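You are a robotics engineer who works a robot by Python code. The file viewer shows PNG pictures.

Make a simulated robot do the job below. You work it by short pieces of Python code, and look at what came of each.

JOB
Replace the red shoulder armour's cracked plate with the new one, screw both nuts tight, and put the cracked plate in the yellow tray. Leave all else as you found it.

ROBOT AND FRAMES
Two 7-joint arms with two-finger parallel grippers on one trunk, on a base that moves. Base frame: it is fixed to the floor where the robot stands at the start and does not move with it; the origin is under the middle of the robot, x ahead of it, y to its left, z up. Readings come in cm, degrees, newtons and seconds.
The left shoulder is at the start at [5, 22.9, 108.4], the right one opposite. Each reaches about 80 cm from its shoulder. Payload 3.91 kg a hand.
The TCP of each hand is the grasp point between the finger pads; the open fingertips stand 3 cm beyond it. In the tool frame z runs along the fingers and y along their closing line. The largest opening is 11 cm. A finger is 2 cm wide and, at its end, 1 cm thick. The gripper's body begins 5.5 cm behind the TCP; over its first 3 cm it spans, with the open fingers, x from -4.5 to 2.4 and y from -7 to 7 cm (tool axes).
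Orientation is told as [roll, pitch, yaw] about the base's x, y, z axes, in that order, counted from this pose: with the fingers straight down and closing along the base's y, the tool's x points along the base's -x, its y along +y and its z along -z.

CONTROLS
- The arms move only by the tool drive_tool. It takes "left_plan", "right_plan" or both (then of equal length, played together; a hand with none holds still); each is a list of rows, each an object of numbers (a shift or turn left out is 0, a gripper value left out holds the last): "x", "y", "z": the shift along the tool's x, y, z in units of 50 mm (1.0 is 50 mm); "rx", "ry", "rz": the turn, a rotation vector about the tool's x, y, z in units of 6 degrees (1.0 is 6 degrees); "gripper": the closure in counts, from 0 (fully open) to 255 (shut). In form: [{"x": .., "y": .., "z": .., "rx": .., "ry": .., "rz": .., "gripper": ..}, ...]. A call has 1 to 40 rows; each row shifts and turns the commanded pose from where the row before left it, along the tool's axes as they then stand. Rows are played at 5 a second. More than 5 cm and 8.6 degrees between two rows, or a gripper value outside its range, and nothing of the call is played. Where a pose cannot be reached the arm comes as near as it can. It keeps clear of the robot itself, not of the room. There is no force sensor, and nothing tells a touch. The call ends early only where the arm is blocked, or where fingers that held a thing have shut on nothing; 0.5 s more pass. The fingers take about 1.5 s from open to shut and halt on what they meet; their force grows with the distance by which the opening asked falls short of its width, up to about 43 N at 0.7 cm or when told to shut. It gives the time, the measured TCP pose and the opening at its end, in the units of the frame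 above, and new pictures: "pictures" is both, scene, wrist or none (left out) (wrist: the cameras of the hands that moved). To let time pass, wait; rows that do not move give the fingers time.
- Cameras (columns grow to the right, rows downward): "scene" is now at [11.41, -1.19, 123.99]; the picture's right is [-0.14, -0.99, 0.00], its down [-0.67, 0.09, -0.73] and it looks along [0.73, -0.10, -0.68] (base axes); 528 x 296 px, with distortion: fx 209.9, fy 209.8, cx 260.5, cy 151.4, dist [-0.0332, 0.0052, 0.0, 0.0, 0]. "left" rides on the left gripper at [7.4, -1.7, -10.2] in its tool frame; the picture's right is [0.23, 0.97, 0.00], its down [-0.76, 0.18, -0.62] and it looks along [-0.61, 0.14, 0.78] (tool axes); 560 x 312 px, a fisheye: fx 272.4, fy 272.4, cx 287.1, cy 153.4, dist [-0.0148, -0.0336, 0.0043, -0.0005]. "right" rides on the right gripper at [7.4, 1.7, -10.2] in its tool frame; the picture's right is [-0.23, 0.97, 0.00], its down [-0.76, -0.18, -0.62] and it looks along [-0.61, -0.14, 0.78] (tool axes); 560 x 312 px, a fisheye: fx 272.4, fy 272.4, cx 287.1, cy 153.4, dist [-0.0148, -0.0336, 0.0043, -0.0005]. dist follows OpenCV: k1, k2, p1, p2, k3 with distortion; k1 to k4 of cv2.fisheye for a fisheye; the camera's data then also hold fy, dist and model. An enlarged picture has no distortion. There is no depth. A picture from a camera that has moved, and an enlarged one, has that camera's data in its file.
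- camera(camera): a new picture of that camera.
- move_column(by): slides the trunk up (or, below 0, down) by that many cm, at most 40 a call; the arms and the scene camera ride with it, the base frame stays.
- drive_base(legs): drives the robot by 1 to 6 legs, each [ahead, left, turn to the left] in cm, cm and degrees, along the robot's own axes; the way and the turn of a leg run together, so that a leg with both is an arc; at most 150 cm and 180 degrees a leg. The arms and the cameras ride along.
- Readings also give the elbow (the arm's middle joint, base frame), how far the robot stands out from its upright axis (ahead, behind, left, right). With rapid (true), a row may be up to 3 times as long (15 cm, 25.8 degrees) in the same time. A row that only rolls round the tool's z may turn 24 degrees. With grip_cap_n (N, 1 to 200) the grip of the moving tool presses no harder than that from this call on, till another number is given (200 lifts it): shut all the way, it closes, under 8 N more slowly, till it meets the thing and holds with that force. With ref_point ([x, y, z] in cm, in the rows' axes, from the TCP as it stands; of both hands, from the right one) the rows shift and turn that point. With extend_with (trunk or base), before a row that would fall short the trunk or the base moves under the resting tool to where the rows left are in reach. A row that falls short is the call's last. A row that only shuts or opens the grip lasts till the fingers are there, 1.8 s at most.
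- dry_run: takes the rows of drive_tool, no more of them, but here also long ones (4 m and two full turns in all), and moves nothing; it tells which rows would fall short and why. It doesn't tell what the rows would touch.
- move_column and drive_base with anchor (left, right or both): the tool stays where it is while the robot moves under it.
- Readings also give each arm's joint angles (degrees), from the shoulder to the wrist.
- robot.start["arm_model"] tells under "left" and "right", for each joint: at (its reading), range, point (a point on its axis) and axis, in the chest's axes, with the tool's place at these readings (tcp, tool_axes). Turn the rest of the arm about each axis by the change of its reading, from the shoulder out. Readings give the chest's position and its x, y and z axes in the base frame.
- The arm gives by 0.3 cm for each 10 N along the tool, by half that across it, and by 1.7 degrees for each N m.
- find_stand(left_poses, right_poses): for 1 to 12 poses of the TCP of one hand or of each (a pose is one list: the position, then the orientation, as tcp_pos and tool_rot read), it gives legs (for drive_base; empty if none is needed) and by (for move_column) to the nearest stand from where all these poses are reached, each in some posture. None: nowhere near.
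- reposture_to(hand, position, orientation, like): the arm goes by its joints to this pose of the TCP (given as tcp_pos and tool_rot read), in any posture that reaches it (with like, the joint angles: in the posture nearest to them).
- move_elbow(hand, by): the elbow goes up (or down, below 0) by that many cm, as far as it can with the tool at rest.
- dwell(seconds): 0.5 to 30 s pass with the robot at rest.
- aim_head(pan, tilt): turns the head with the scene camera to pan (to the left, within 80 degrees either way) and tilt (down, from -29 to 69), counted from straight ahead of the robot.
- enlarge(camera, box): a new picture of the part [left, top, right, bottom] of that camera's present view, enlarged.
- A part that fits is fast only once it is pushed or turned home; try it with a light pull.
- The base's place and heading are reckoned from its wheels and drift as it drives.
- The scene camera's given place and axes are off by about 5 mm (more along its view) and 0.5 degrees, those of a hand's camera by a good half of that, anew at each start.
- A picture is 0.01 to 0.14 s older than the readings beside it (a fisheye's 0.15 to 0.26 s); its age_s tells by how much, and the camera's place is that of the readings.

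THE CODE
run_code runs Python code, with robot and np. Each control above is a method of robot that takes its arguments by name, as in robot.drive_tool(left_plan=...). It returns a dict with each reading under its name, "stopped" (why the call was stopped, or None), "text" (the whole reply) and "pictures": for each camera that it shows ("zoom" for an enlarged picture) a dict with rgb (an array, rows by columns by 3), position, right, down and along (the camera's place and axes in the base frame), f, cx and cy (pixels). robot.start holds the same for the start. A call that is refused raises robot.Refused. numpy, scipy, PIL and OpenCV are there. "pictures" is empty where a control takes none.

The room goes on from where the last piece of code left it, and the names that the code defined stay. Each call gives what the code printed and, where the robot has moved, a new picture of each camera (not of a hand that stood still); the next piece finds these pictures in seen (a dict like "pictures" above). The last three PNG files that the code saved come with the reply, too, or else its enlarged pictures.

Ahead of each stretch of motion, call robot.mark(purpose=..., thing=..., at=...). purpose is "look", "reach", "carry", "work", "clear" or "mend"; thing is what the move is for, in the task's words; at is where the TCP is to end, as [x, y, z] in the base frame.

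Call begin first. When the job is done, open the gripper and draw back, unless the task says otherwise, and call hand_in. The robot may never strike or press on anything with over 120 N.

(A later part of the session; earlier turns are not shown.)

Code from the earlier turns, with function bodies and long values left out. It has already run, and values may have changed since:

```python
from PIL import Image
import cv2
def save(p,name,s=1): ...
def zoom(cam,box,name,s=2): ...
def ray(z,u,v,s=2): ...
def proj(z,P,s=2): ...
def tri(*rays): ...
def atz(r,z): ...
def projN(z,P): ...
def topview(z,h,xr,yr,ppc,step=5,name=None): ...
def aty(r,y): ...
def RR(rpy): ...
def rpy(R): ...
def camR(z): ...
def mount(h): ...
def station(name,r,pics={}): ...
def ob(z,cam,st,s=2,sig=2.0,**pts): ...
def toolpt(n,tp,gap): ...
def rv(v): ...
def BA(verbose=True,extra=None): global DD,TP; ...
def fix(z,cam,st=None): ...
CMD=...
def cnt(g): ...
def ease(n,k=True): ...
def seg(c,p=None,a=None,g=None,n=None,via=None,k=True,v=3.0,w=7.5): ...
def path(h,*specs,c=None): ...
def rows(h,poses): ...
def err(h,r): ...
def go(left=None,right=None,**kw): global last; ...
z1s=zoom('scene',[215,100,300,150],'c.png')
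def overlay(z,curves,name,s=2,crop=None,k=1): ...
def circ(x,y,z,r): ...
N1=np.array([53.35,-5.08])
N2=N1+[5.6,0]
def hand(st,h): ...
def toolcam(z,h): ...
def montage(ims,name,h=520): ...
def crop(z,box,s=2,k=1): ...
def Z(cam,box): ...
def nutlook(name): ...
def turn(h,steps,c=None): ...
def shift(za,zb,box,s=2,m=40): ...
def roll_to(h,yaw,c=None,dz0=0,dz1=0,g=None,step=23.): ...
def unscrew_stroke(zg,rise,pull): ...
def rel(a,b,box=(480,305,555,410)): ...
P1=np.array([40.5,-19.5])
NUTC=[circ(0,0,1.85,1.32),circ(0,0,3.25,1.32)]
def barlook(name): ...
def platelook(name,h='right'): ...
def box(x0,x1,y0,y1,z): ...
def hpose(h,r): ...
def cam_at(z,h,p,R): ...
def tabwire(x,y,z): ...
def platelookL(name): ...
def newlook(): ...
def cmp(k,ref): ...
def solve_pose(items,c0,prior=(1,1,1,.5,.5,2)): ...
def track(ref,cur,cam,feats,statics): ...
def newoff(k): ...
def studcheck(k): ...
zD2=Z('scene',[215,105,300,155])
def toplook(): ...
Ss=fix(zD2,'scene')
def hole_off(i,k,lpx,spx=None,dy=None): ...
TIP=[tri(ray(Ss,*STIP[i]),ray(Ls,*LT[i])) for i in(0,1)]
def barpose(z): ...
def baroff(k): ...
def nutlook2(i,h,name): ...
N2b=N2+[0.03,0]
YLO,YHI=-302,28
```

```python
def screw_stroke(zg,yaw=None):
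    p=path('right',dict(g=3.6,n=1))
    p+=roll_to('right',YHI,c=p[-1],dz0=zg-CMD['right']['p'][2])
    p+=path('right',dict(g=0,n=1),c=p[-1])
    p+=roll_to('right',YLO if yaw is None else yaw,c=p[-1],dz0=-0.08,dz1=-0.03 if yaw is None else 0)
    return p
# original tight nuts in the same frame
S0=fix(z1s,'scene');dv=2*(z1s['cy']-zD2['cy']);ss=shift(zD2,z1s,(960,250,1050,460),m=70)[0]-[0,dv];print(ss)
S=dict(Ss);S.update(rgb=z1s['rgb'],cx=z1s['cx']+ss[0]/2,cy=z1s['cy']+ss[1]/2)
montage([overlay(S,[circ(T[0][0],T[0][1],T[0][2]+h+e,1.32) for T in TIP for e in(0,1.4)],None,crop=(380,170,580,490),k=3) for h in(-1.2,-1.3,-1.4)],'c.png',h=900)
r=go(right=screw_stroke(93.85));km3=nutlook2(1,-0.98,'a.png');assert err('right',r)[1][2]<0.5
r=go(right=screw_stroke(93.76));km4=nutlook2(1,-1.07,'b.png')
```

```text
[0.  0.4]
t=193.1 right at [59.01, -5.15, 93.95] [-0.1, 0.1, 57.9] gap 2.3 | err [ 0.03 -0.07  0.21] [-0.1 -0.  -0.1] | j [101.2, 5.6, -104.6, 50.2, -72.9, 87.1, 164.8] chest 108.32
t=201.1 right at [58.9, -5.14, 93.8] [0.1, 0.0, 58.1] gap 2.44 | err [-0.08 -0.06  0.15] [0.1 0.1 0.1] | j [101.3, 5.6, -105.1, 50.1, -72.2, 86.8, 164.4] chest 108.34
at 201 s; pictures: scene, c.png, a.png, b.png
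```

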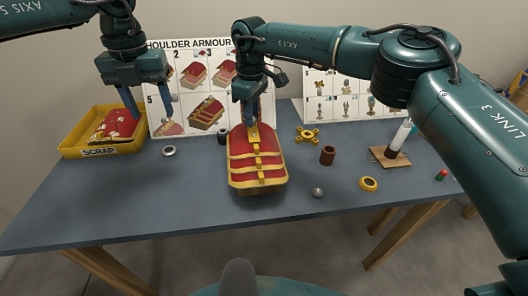

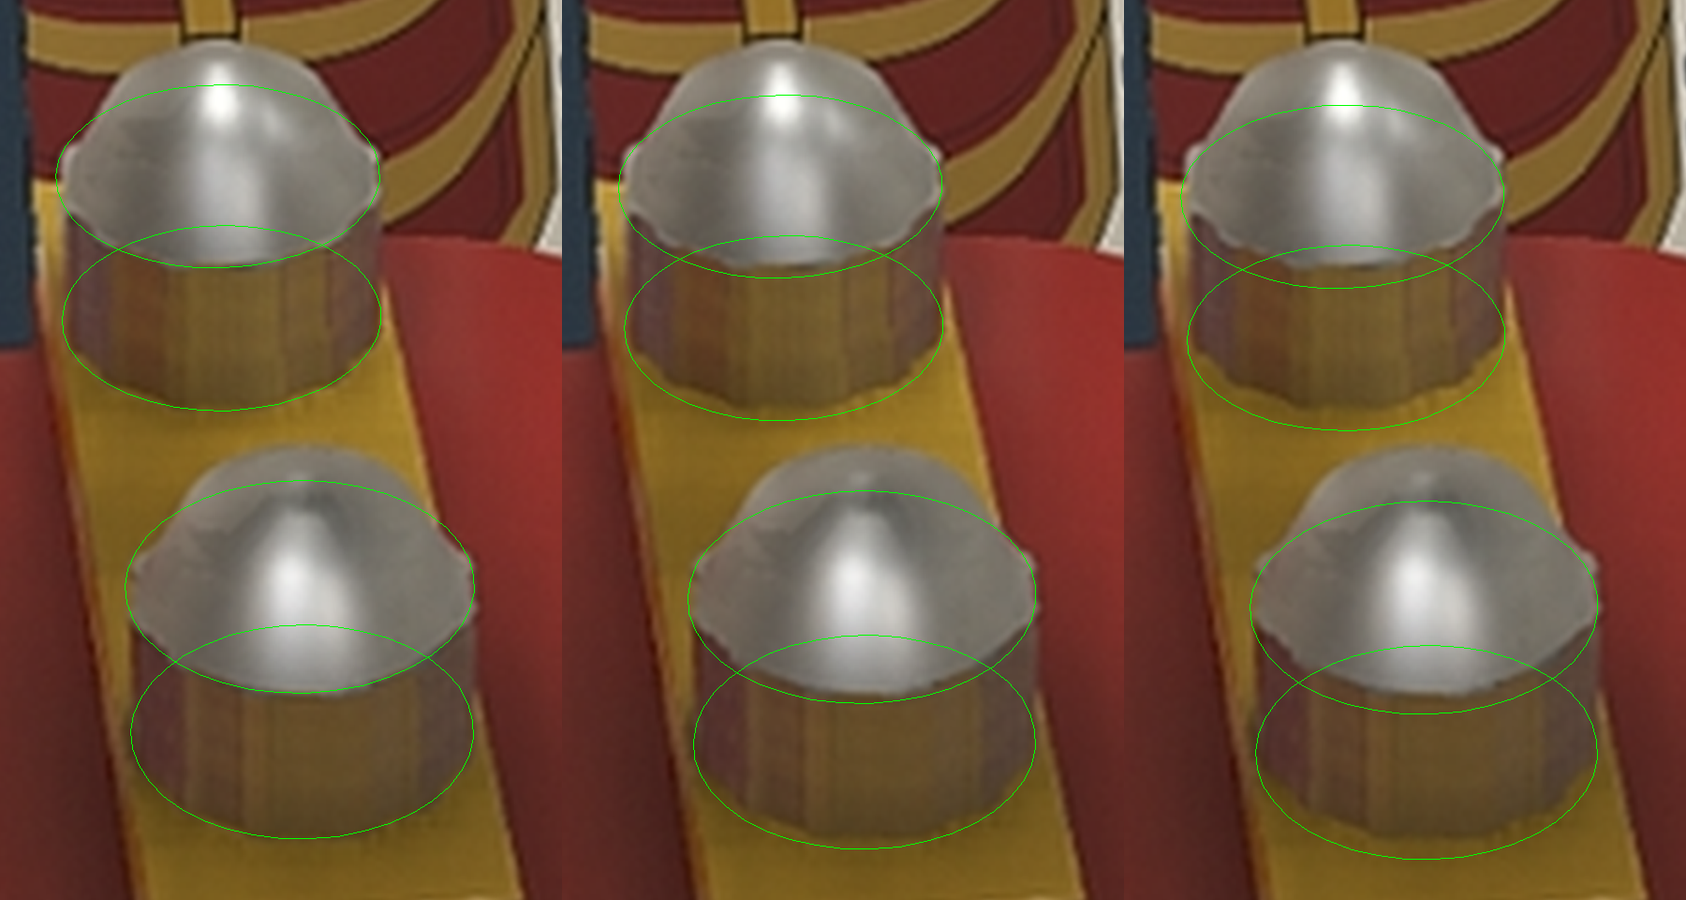

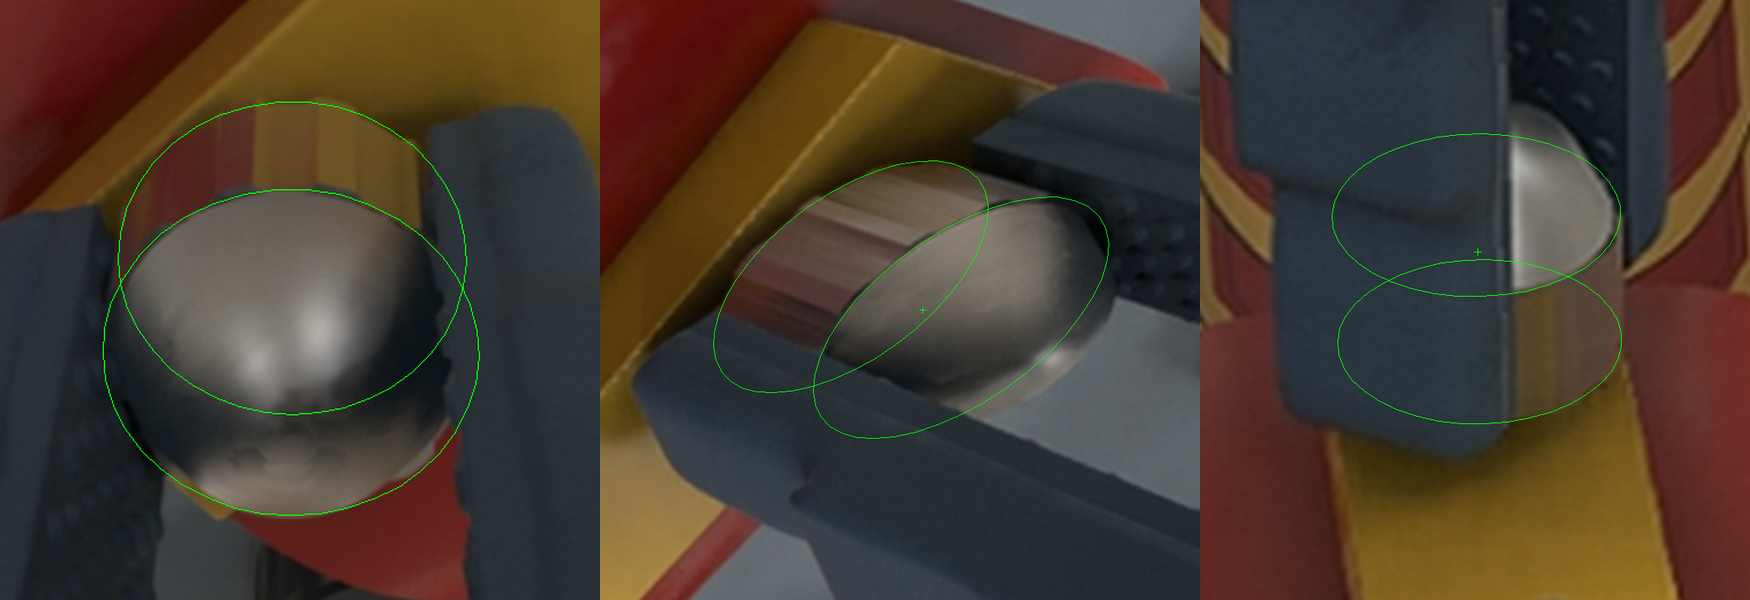

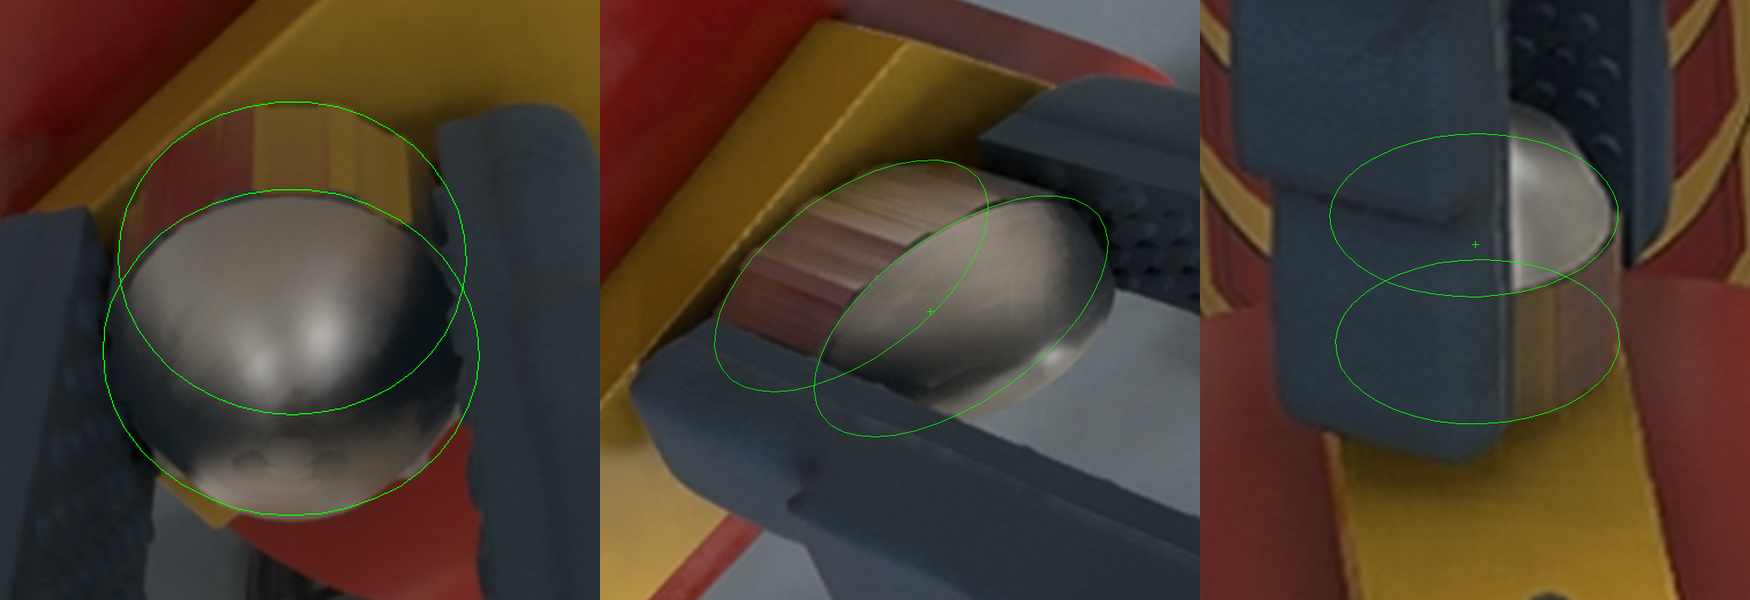

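```python
def strip(z):
    T=toolcam(z,'right');out=[]
    for zz in(3.25,1.85):
        th=np.radians(np.arange(-50,80,0.125));rr=np.arange(1.6,1.0,-0.01)
        TH,RR_=np.meshgrid(th,rr);P=np.stack([RR_*np.cos(TH),RR_*np.sin(TH),0*TH+zz],-1);u,v=projN(T,P)
        out.append(cv2.remap(np.asarray(z['rgb']).astype('uint8'),u.astype('float32'),v.astype('float32'),cv2.INTER_CUBIC))
    im=np.vstack(out+[np.full((4,out[0].shape[1],3),255,'uint8')]);im[-10:,::80]=(0,255,0);return im
def HC(): return Z('right',[205,20,365,180])
def tighten(maxdeg,step=40):
    S=[strip(HC())];done=0
    while done<maxdeg and CMD['right']['a'][2]-step>=YLO-1:
        r=go(right=turn('right',[-step/4]*4));done+=step;S.append(strip(HC()))
        if err('right',r)[1][2]>0.55: break
    Image.fromarray(np.vstack(S)).save('b.png');return done
r=go(right=screw_stroke(93.66));km5=nutlook2(1,-1.16,'c.png');assert err('right',r)[1][2]<0.5
r=go(right=screw_stroke(93.56,yaw=YHI-16))
print(tighten(240));km6=nutlook2(1,-1.2,'a.png')
```

```text
t=209.1 right at [58.93, -5.2, 93.68] [0.1, -0.1, 57.8] gap 2.47 | err [-0.05 -0.12  0.13] [ 0.1  0.  -0.2] | j [101.4, 5.8, -105.3, 50.4, -72.1, 86.5, 164.8] chest 108.19
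code19:17: RuntimeWarning: divide by zero encountered in scalar divide
  return turn(h,[(8*sg,dz0)]+[(D-16*sg)/n]*n+[(8*sg,dz1)],c=c)
t=214.3 right at [58.96, -5.18, 93.71] [0.1, 0.0, 12.2] gap 2.26 | err [-0.02 -0.1   0.23] [0.1 0.  0.2] | j [95.5, 6.5, -91.7, 50.2, -85.1, 92.6, -148.5] chest 108.2
t=215.4 right at [58.95, -5.2, 93.7] [0.0, 0.0, -27.8] gap 2.26 | err [-0.03 -0.12  0.22] [0.  0.  0.2] | j [96.2, 6.5, -93.6, 50.3, -83.4, 91.7, -108.5] chest 108.49
t=216.5 right at [58.94, -5.21, 93.69] [-0.1, -0.2, -68.0] gap 2.26 | err [-0.04 -0.13  0.21] [-0.2  0.  -0. ] | j [96.5, 6.4, -94.3, 50.1, -82.8, 91.5, -68.4] chest 108.49
t=217.7 right at [58.92, -5.2, 93.68] [0.0, -0.2, -107.2] gap 2.26 | err [-0.06 -0.12  0.2 ] [-0.2  0.1  0.8] | j [96.8, 6.3, -95.1, 50.1, -82.1, 91.2, -29.2] chest 108.49
120
at 218 s; pictures: scene, right, c.png, b.png, a.png
```

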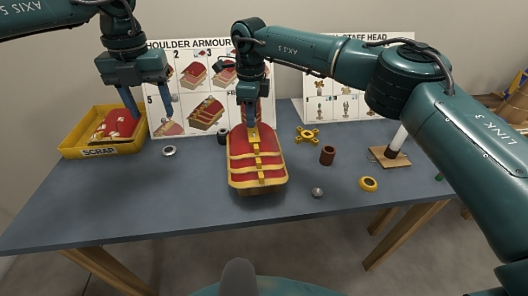

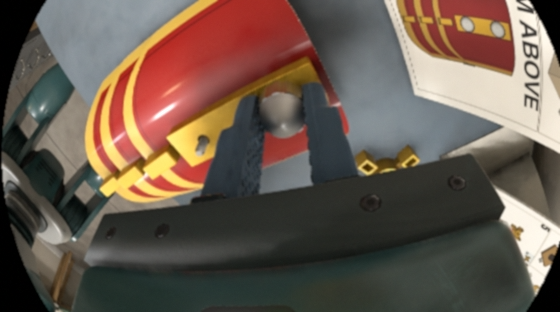

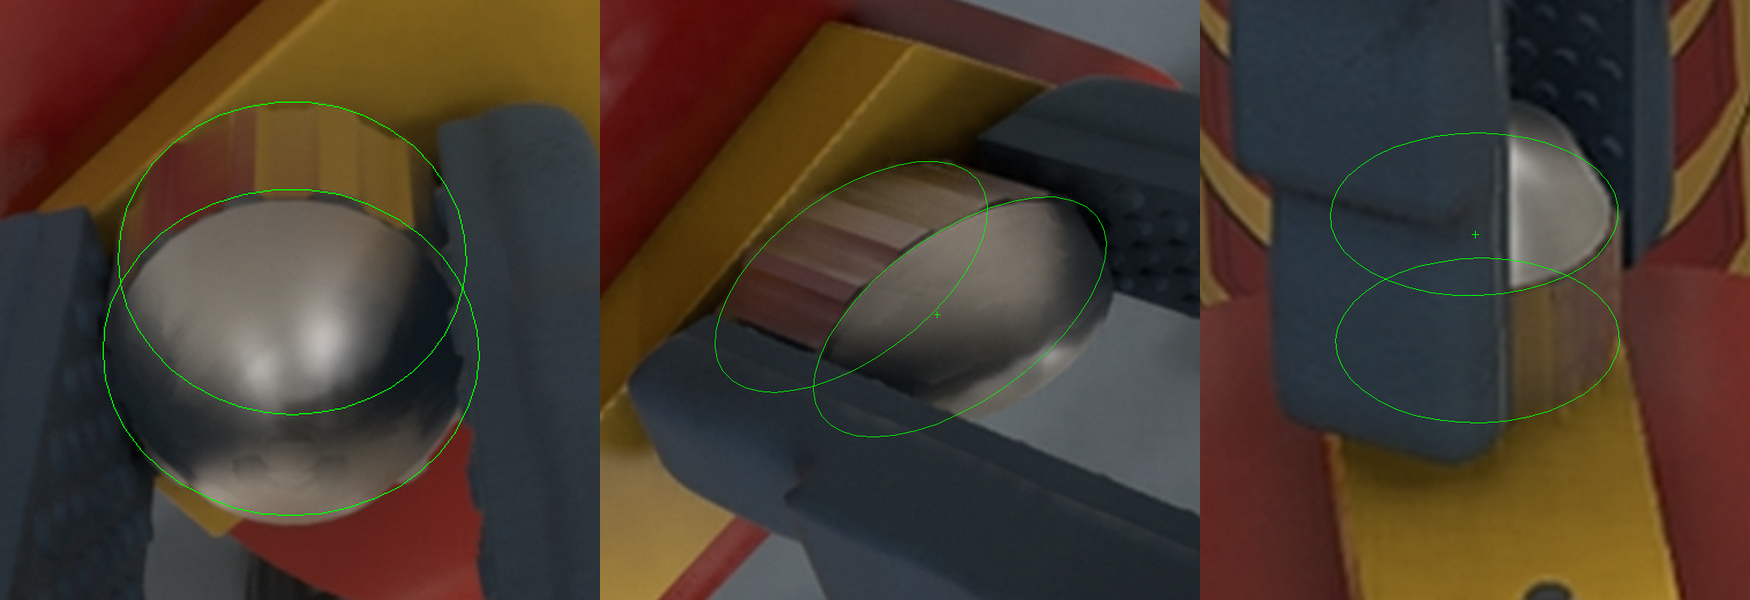

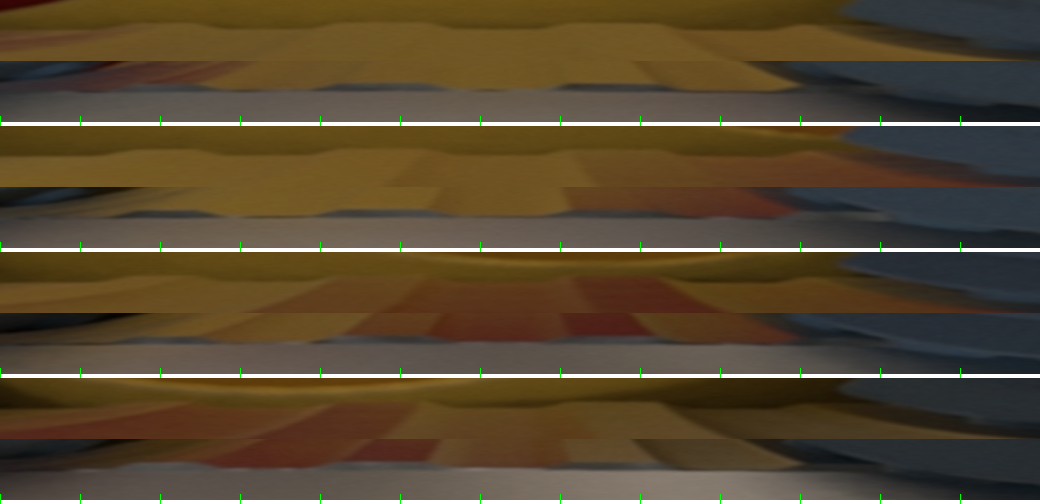

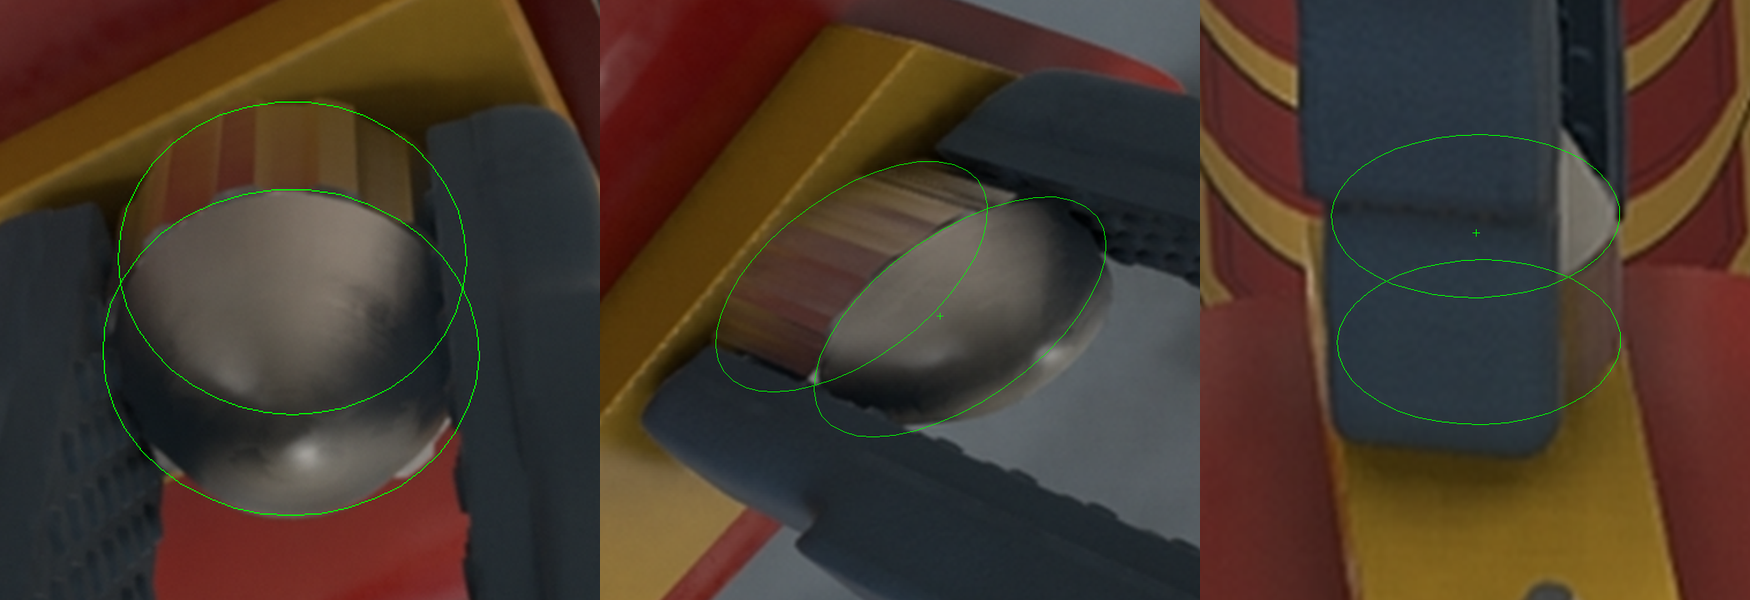

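```python
def snug(nmax,step=8):
    S=[strip(HC())];e0=err('right',last)[1][2]
    for i in range(nmax):
        r=go(right=turn('right',[-step/2]*2+[0]));S.append(strip(HC()));e=err('right',r)[1][2]
        a=cv2.cvtColor(S[-2],cv2.COLOR_RGB2GRAY).astype('float32');b=cv2.cvtColor(S[-1],cv2.COLOR_RGB2GRAY).astype('float32')
        f=lambda m:cv2.Sobel(cv2.GaussianBlur(m,(0,0),2),cv2.CV_32F,1,0)
        C=cv2.matchTemplate(f(b)[5:100,150:790],f(a)[5:100,250:690],cv2.TM_CCOEFF_NORMED)[0];sl=(C.argmax()-100)/8;print('slip',sl,C.max().round(2))
        if e>1.7 or abs(sl)>step*0.5: break
    Image.fromarray(np.vstack(S)).save('b.png')
snug(2)
```

```text
t=218.3 right at [58.92, -5.19, 93.68] [0.1, -0.2, -115.0] gap 2.32 | err [-0.06 -0.11  0.2 ] [-0.2 -0.   1. ] | j [96.9, 6.4, -95.3, 50.2, -82.0, 91.1, -21.4] chest 108.49
slip -0.25 0.82
t=219.0 right at [58.93, -5.17, 93.67] [0.2, -0.3, -122.8] gap 2.33 | err [-0.05 -0.09  0.19] [-0.4 -0.   1.2] | j [97.0, 6.3, -95.4, 50.3, -81.9, 91.0, -13.7] chest 108.49
slip -0.75 0.53
at 219 s; pictures: scene, right, b.png
```

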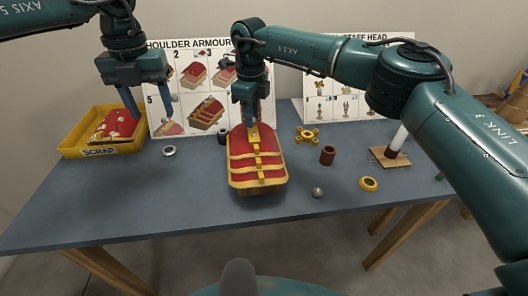

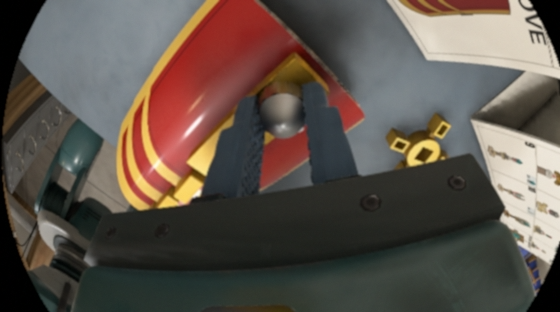

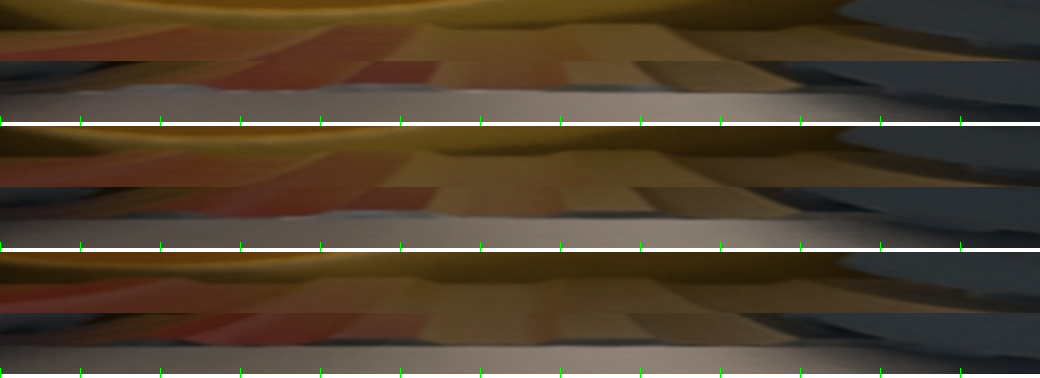

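```python
snug(3)
```

```text
t=219.8 right at [58.94, -5.16, 93.67] [0.2, -0.1, -130.7] gap 2.35 | err [-0.04 -0.08  0.19] [-0.2 -0.1  1.3] | j [97.0, 6.3, -95.6, 50.3, -81.8, 90.9, -5.6] chest 108.49
slip -1.25 0.66
t=220.4 right at [58.94, -5.17, 93.66] [0.1, -0.1, -138.9] gap 2.43 | err [-0.04 -0.09  0.18] [-0.1  0.   1.1] | j [97.1, 6.3, -95.8, 50.3, -81.6, 90.8, 2.4] chest 108.49
slip -5.625 0.55
at 220 s; pictures: scene, right, b.png
```

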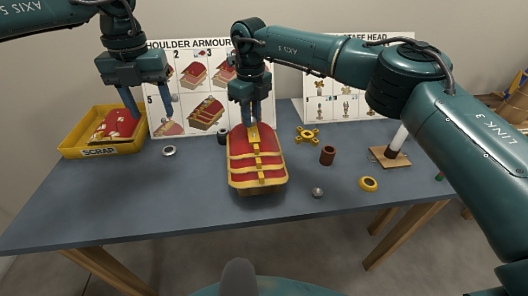

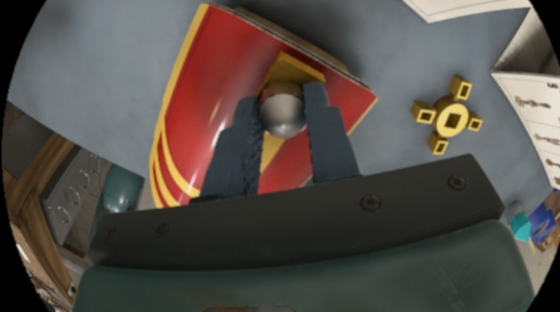

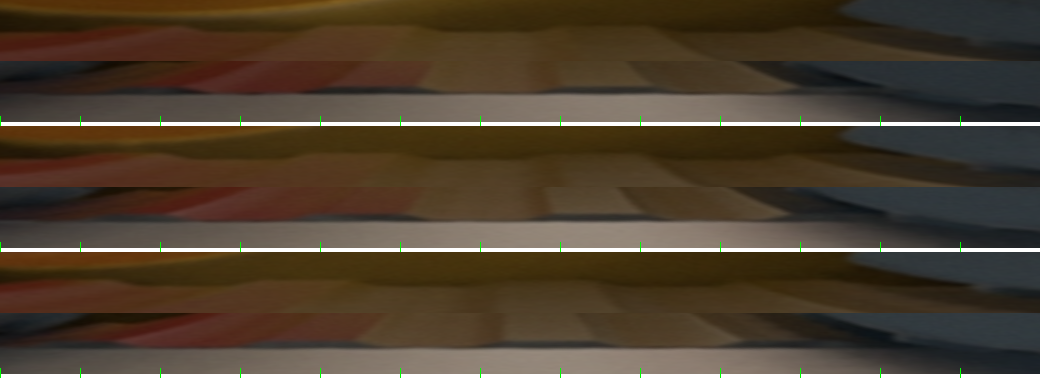

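```python
robot.mark(purpose='clear',thing='far nut',at=[*N2b,96.6])
go(right=path('right',dict(g=3.8,n=1),dict(p=[*N2b,96.6],a=-130,n=2)))
robot.mark(purpose='reach',thing='near nut',at=[*P1,83.0])
r=go(right=path('right',dict(p=[*P1,86.2],a=-34,n=13,k=False,via=[[57,-8,99.5],[42,-19,98],[*P1,92]]),dict(p=[*P1,83.0],a=-30,n=4),dict(n=1)))
zt7=HC();overlay(toolcam(zt7,'right'),NUTC,'a.png',crop=(250,420,850,900),k=2)
kf2=nutlook2(1,-1.2,'b.png')
```

```text
t=221.7 right at [58.92, -5.12, 96.73] [0.2, -0.1, -130.3] gap 3.83 | err [-0.06 -0.04  0.13] [-0.2 -0.1 -0.3] | j [99.6, 5.8, -94.4, 48.8, -80.8, 93.9, -6.9] chest 108.49
t=225.5 right at [40.49, -19.48, 83.24] [0.0, 0.1, -30.1] gap 3.83 | err [-0.01  0.02  0.24] [ 0.1  0.1 -0.1] | j [88.5, 50.3, -100.0, 114.8, -95.5, 80.4, -84.9] chest 108.36
at 226 s; pictures: scene, right, a.png, b.png
```

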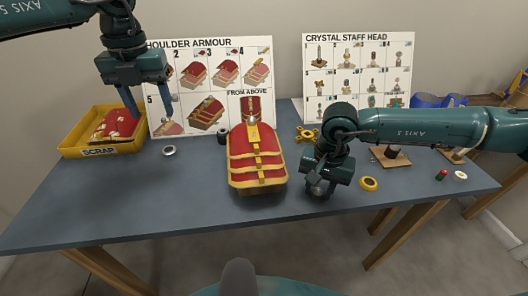

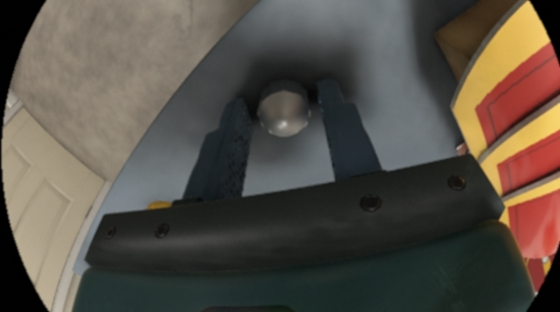

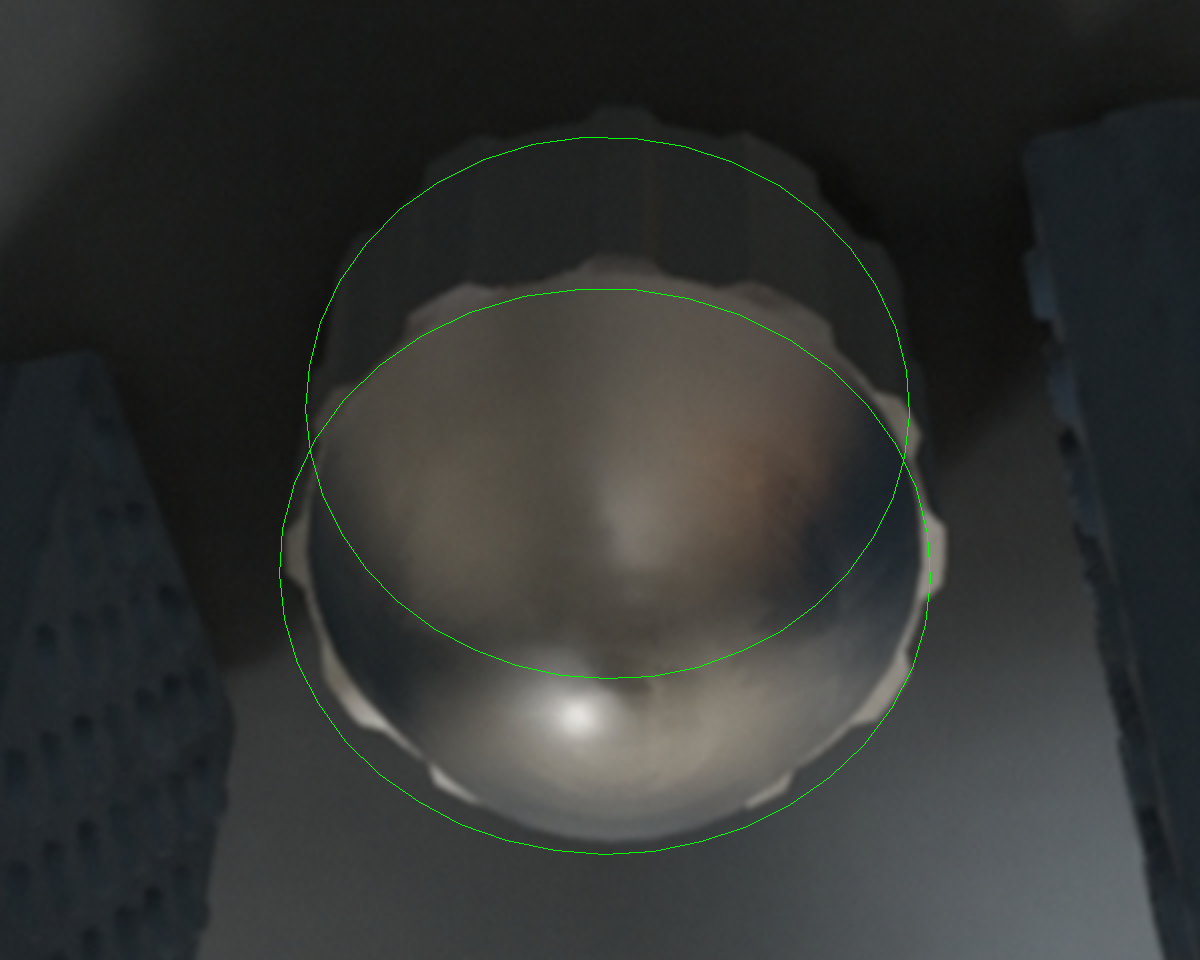

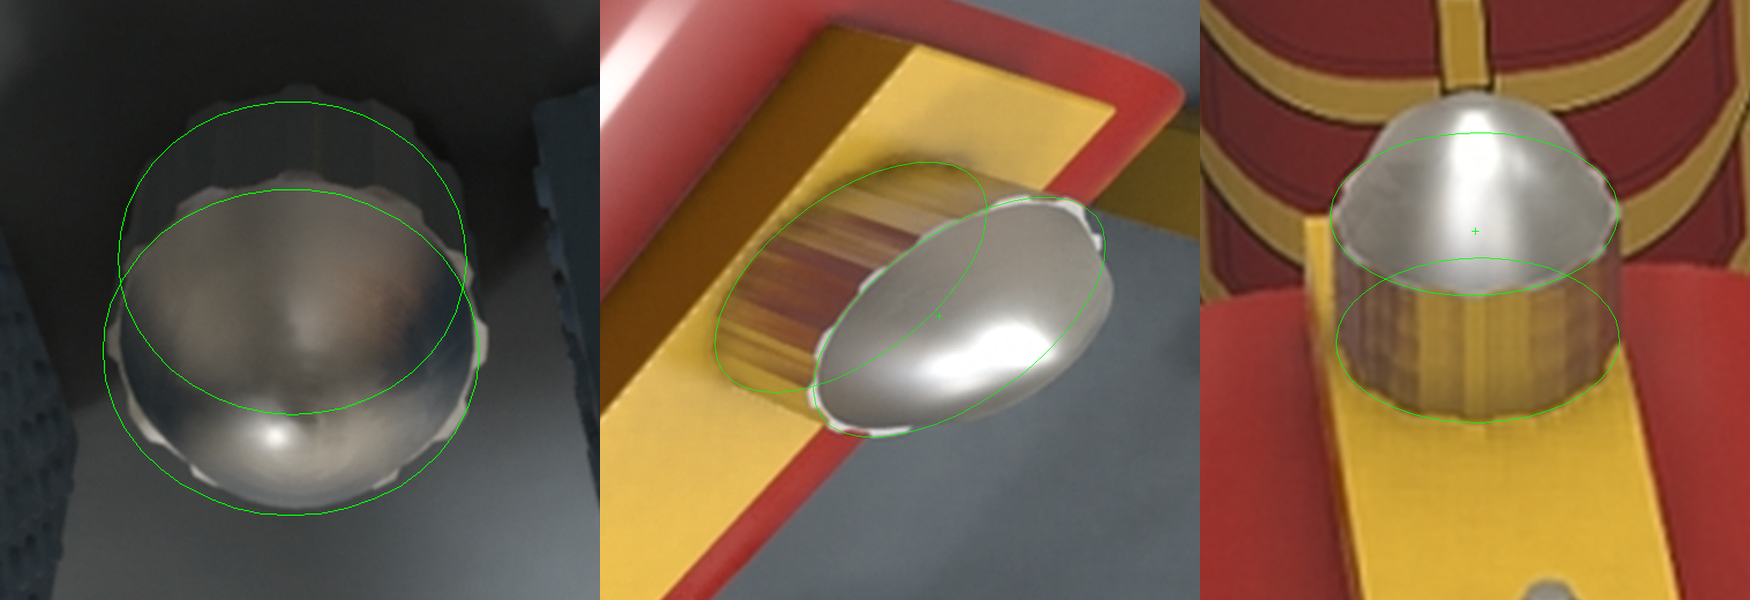

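```python
pp=CMD['right']['p']+RR(CMD['right']['a'])@np.array([0.09,0.06,0.08])
r=go(right=path('right',dict(p=pp,g=3.3,n=1),dict(g=0,n=1)));assert 2.1<r['right_finger_gap']<2.7
robot.mark(purpose='carry',thing='near nut',at=[*N1,93.9])
N1b=N1+[0.02,0]
r=go(right=path('right',dict(p=[*pp[:2],86.5],a=-22,n=3,k=False),dict(p=[*N1b,95.2],a=40,n=12,via=[[*P1,95],[42,-17,99],[52,-6.5,99],[*N1b,98.5]]),dict(n=1)))
kq0=nutlook2(0,0.5,'a.png')
```

```text
t=226.2 right at [40.45, -19.43, 83.04] [0.0, 0.1, -30.1] gap 2.43 | err [-0.   -0.03  0.12] [ 0.1  0.1 -0.1] | j [88.4, 50.1, -100.0, 114.7, -95.5, 80.4, -84.7] chest 108.36
t=229.7 right at [53.37, -5.24, 95.29] [-0.1, -0.2, 40.0] gap 2.43 | err [-0.   -0.16  0.09] [ 0.1 -0.2 -0. ] | j [97.6, 15.3, -91.0, 71.9, -83.5, 93.0, -163.3] chest 108.4
at 230 s; pictures: scene, right, a.png
```

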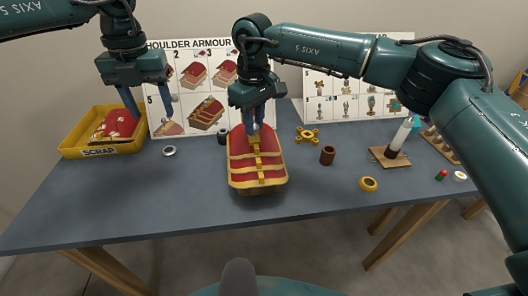

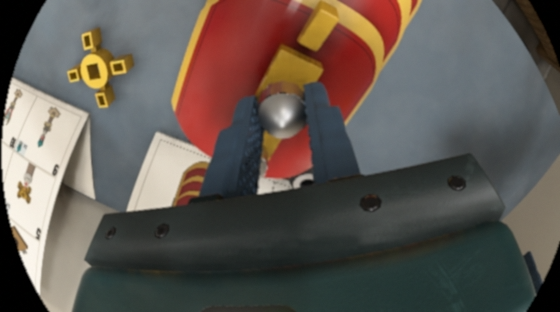

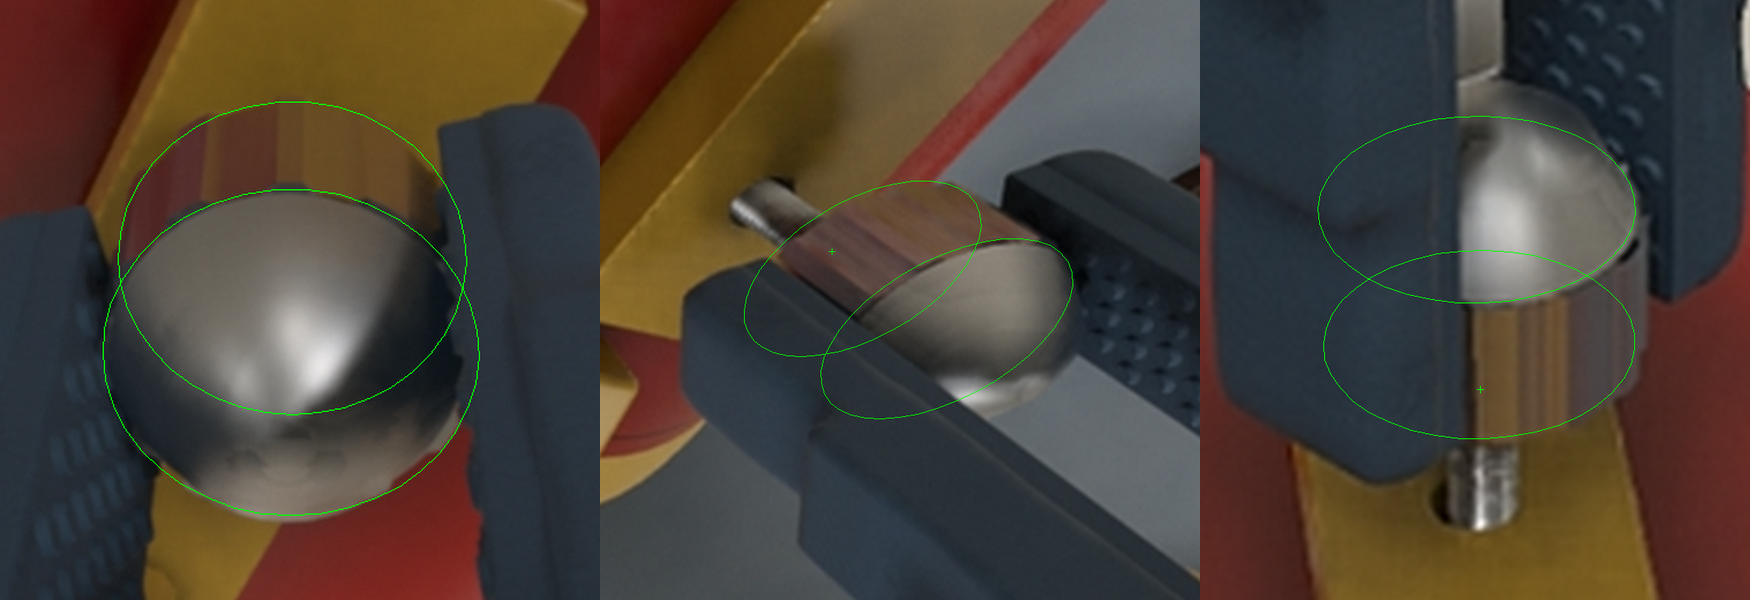

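```python
N1b=N1b+[0,0.08]
r=go(right=path('right',dict(p=[*N1b,95.0],n=1),dict(p=[*N1b,93.75],n=4),dict(n=1)));kq1=nutlook2(0,-0.8,'a.png')
```

```text
t=231.0 right at [53.34, -5.21, 93.98] [-0.1, -0.1, 39.9] gap 2.43 | err [-0.03 -0.21  0.23] [-0.  -0.1 -0.1] | j [96.4, 15.2, -91.6, 72.0, -84.3, 92.0, -163.0] chest 108.41
at 231 s; pictures: scene, right, a.png
```

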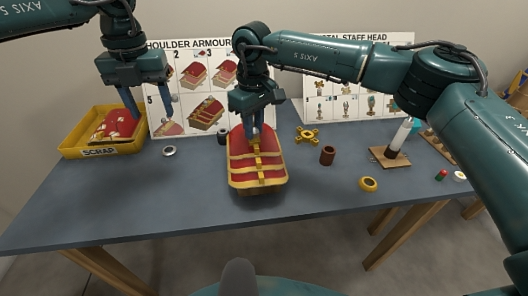

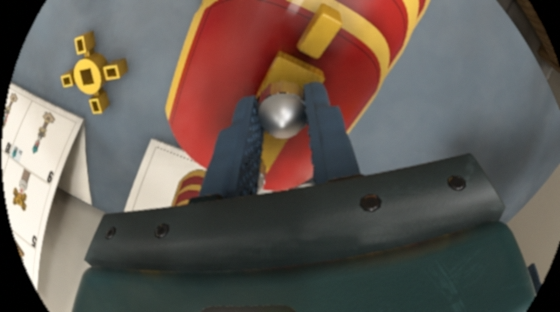

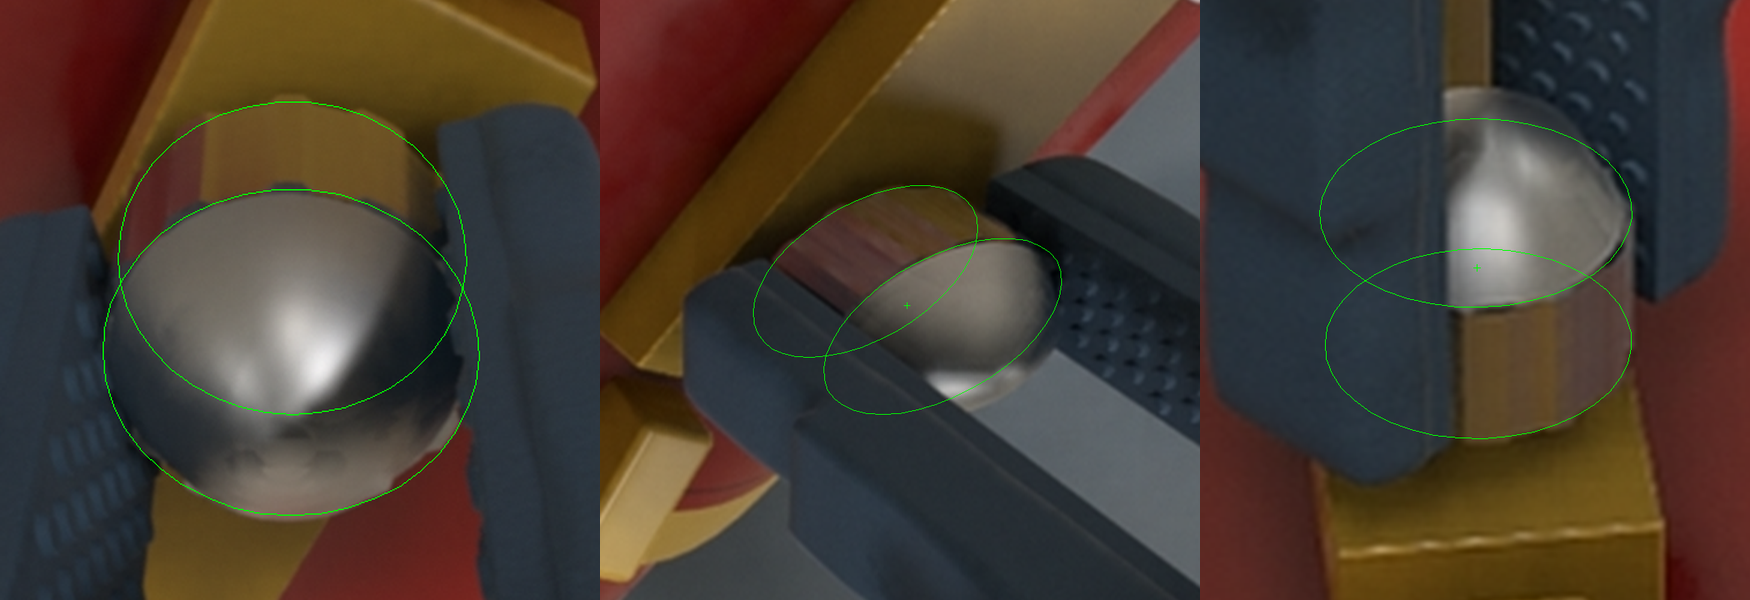

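```python
robot.mark(purpose='work',thing='near nut',at=[*N1,93.6])
YLO,YHI=-290,40
p=path('right',dict(p=[N1b[0],N1b[1]-0.04,93.68],a=35,n=1));p+=roll_to('right',YLO,c=p[-1],step=20)
r=go(right=p);kq2=nutlook2(0,-0.9,'a.png')
```

```text
t=235.2 right at [53.31, -5.11, 93.9] [-0.2, -0.1, 70.2] gap 2.42 | err [-0.06 -0.07  0.22] [ 0.  -0.2  0.2] | j [106.8, 13.5, -108.7, 72.4, -70.0, 81.4, 164.5] chest 108.48
at 235 s; pictures: scene, right, a.png
```

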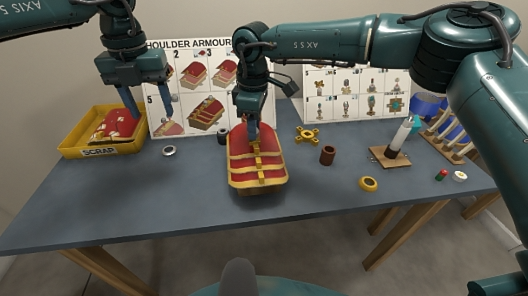

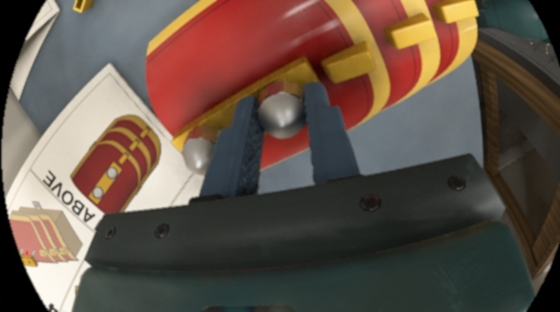

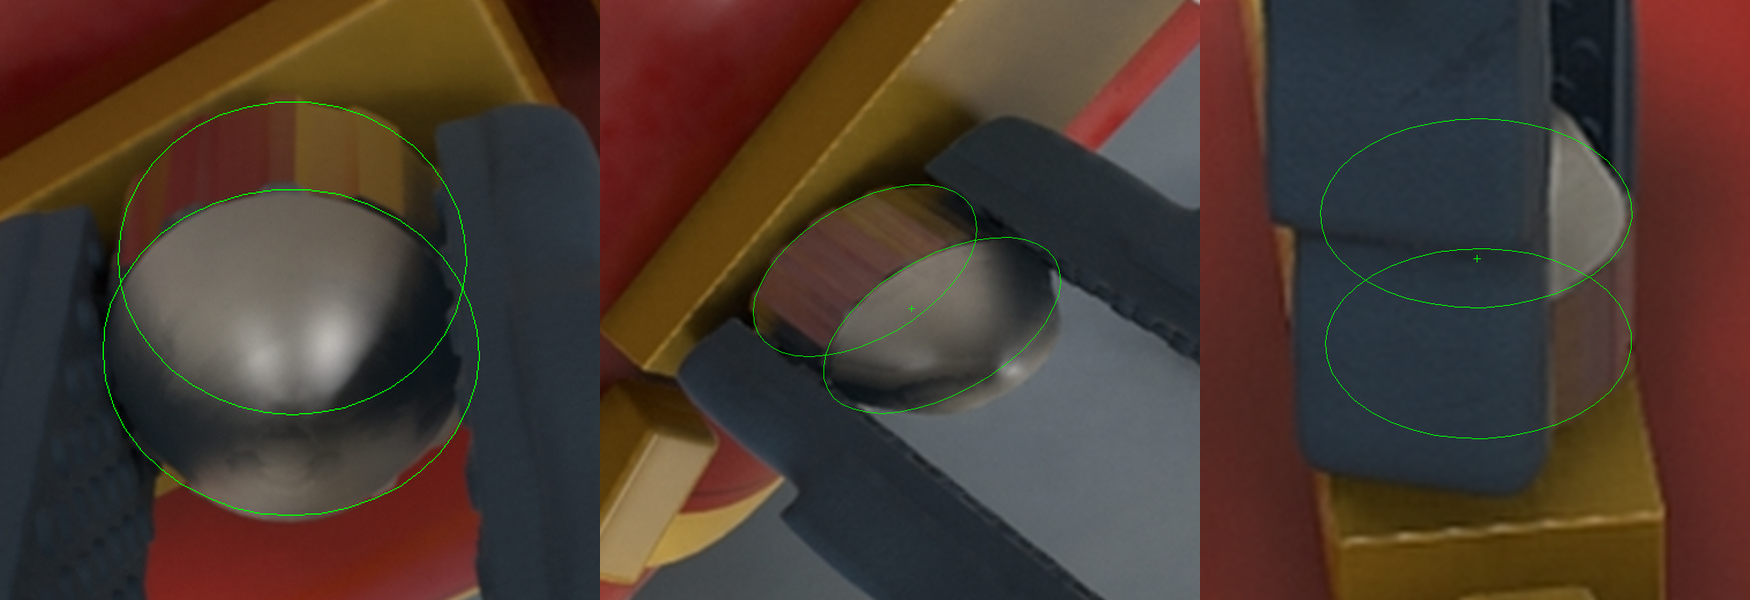

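```python
for zg in(93.8,93.71,93.62):
    r=go(right=screw_stroke(zg));e,w=err('right',r);assert w[2]<0.6 and np.abs(e).max()<0.35 and r['right_finger_gap']>2.1
kq3=nutlook2(0,-1.16,'c.png')
r=go(right=screw_stroke(93.54,yaw=YHI-96));assert err('right',r)[1][2]<0.6
print(tighten(120));kq4=nutlook2(0,-1.2,'a.png')
```

```text
t=243.4 right at [53.33, -5.02, 93.83] [0.1, -0.1, 70.0] gap 2.47 | err [-0.04  0.02  0.14] [0.1 0.1 0. ] | j [106.0, 13.6, -107.6, 71.9, -70.7, 82.2, 164.6] chest 108.51
t=251.4 right at [53.2, -5.1, 93.87] [0.0, -0.1, 70.0] gap 2.3 | err [-0.17 -0.06  0.27] [ 0.1 -0.  -0. ] | j [105.8, 13.8, -107.3, 72.3, -71.1, 82.2, 164.8] chest 108.49
t=259.4 right at [53.37, -5.07, 93.67] [0.0, -0.3, 69.8] gap 2.43 | err [-0.   -0.03  0.16] [ 0.3 -0.1 -0.2] | j [105.0, 14.0, -106.1, 72.3, -72.2, 82.8, 165.3] chest 108.52
t=265.4 right at [53.35, -5.18, 93.61] [-0.1, -0.1, -56.3] gap 2.44 | err [-0.02 -0.14  0.15] [-0.1  0.  -0.3] | j [97.2, 15.3, -93.6, 72.2, -83.0, 90.6, -67.0] chest 108.52
t=266.5 right at [53.32, -5.19, 93.6] [0.1, -0.2, -95.3] gap 2.44 | err [-0.05 -0.15  0.14] [-0.2 -0.1  0.7] | j [98.9, 15.0, -96.1, 72.0, -80.8, 89.3, -28.1] chest 108.23
40
at 266 s; pictures: scene, right, c.png, b.png, a.png
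```

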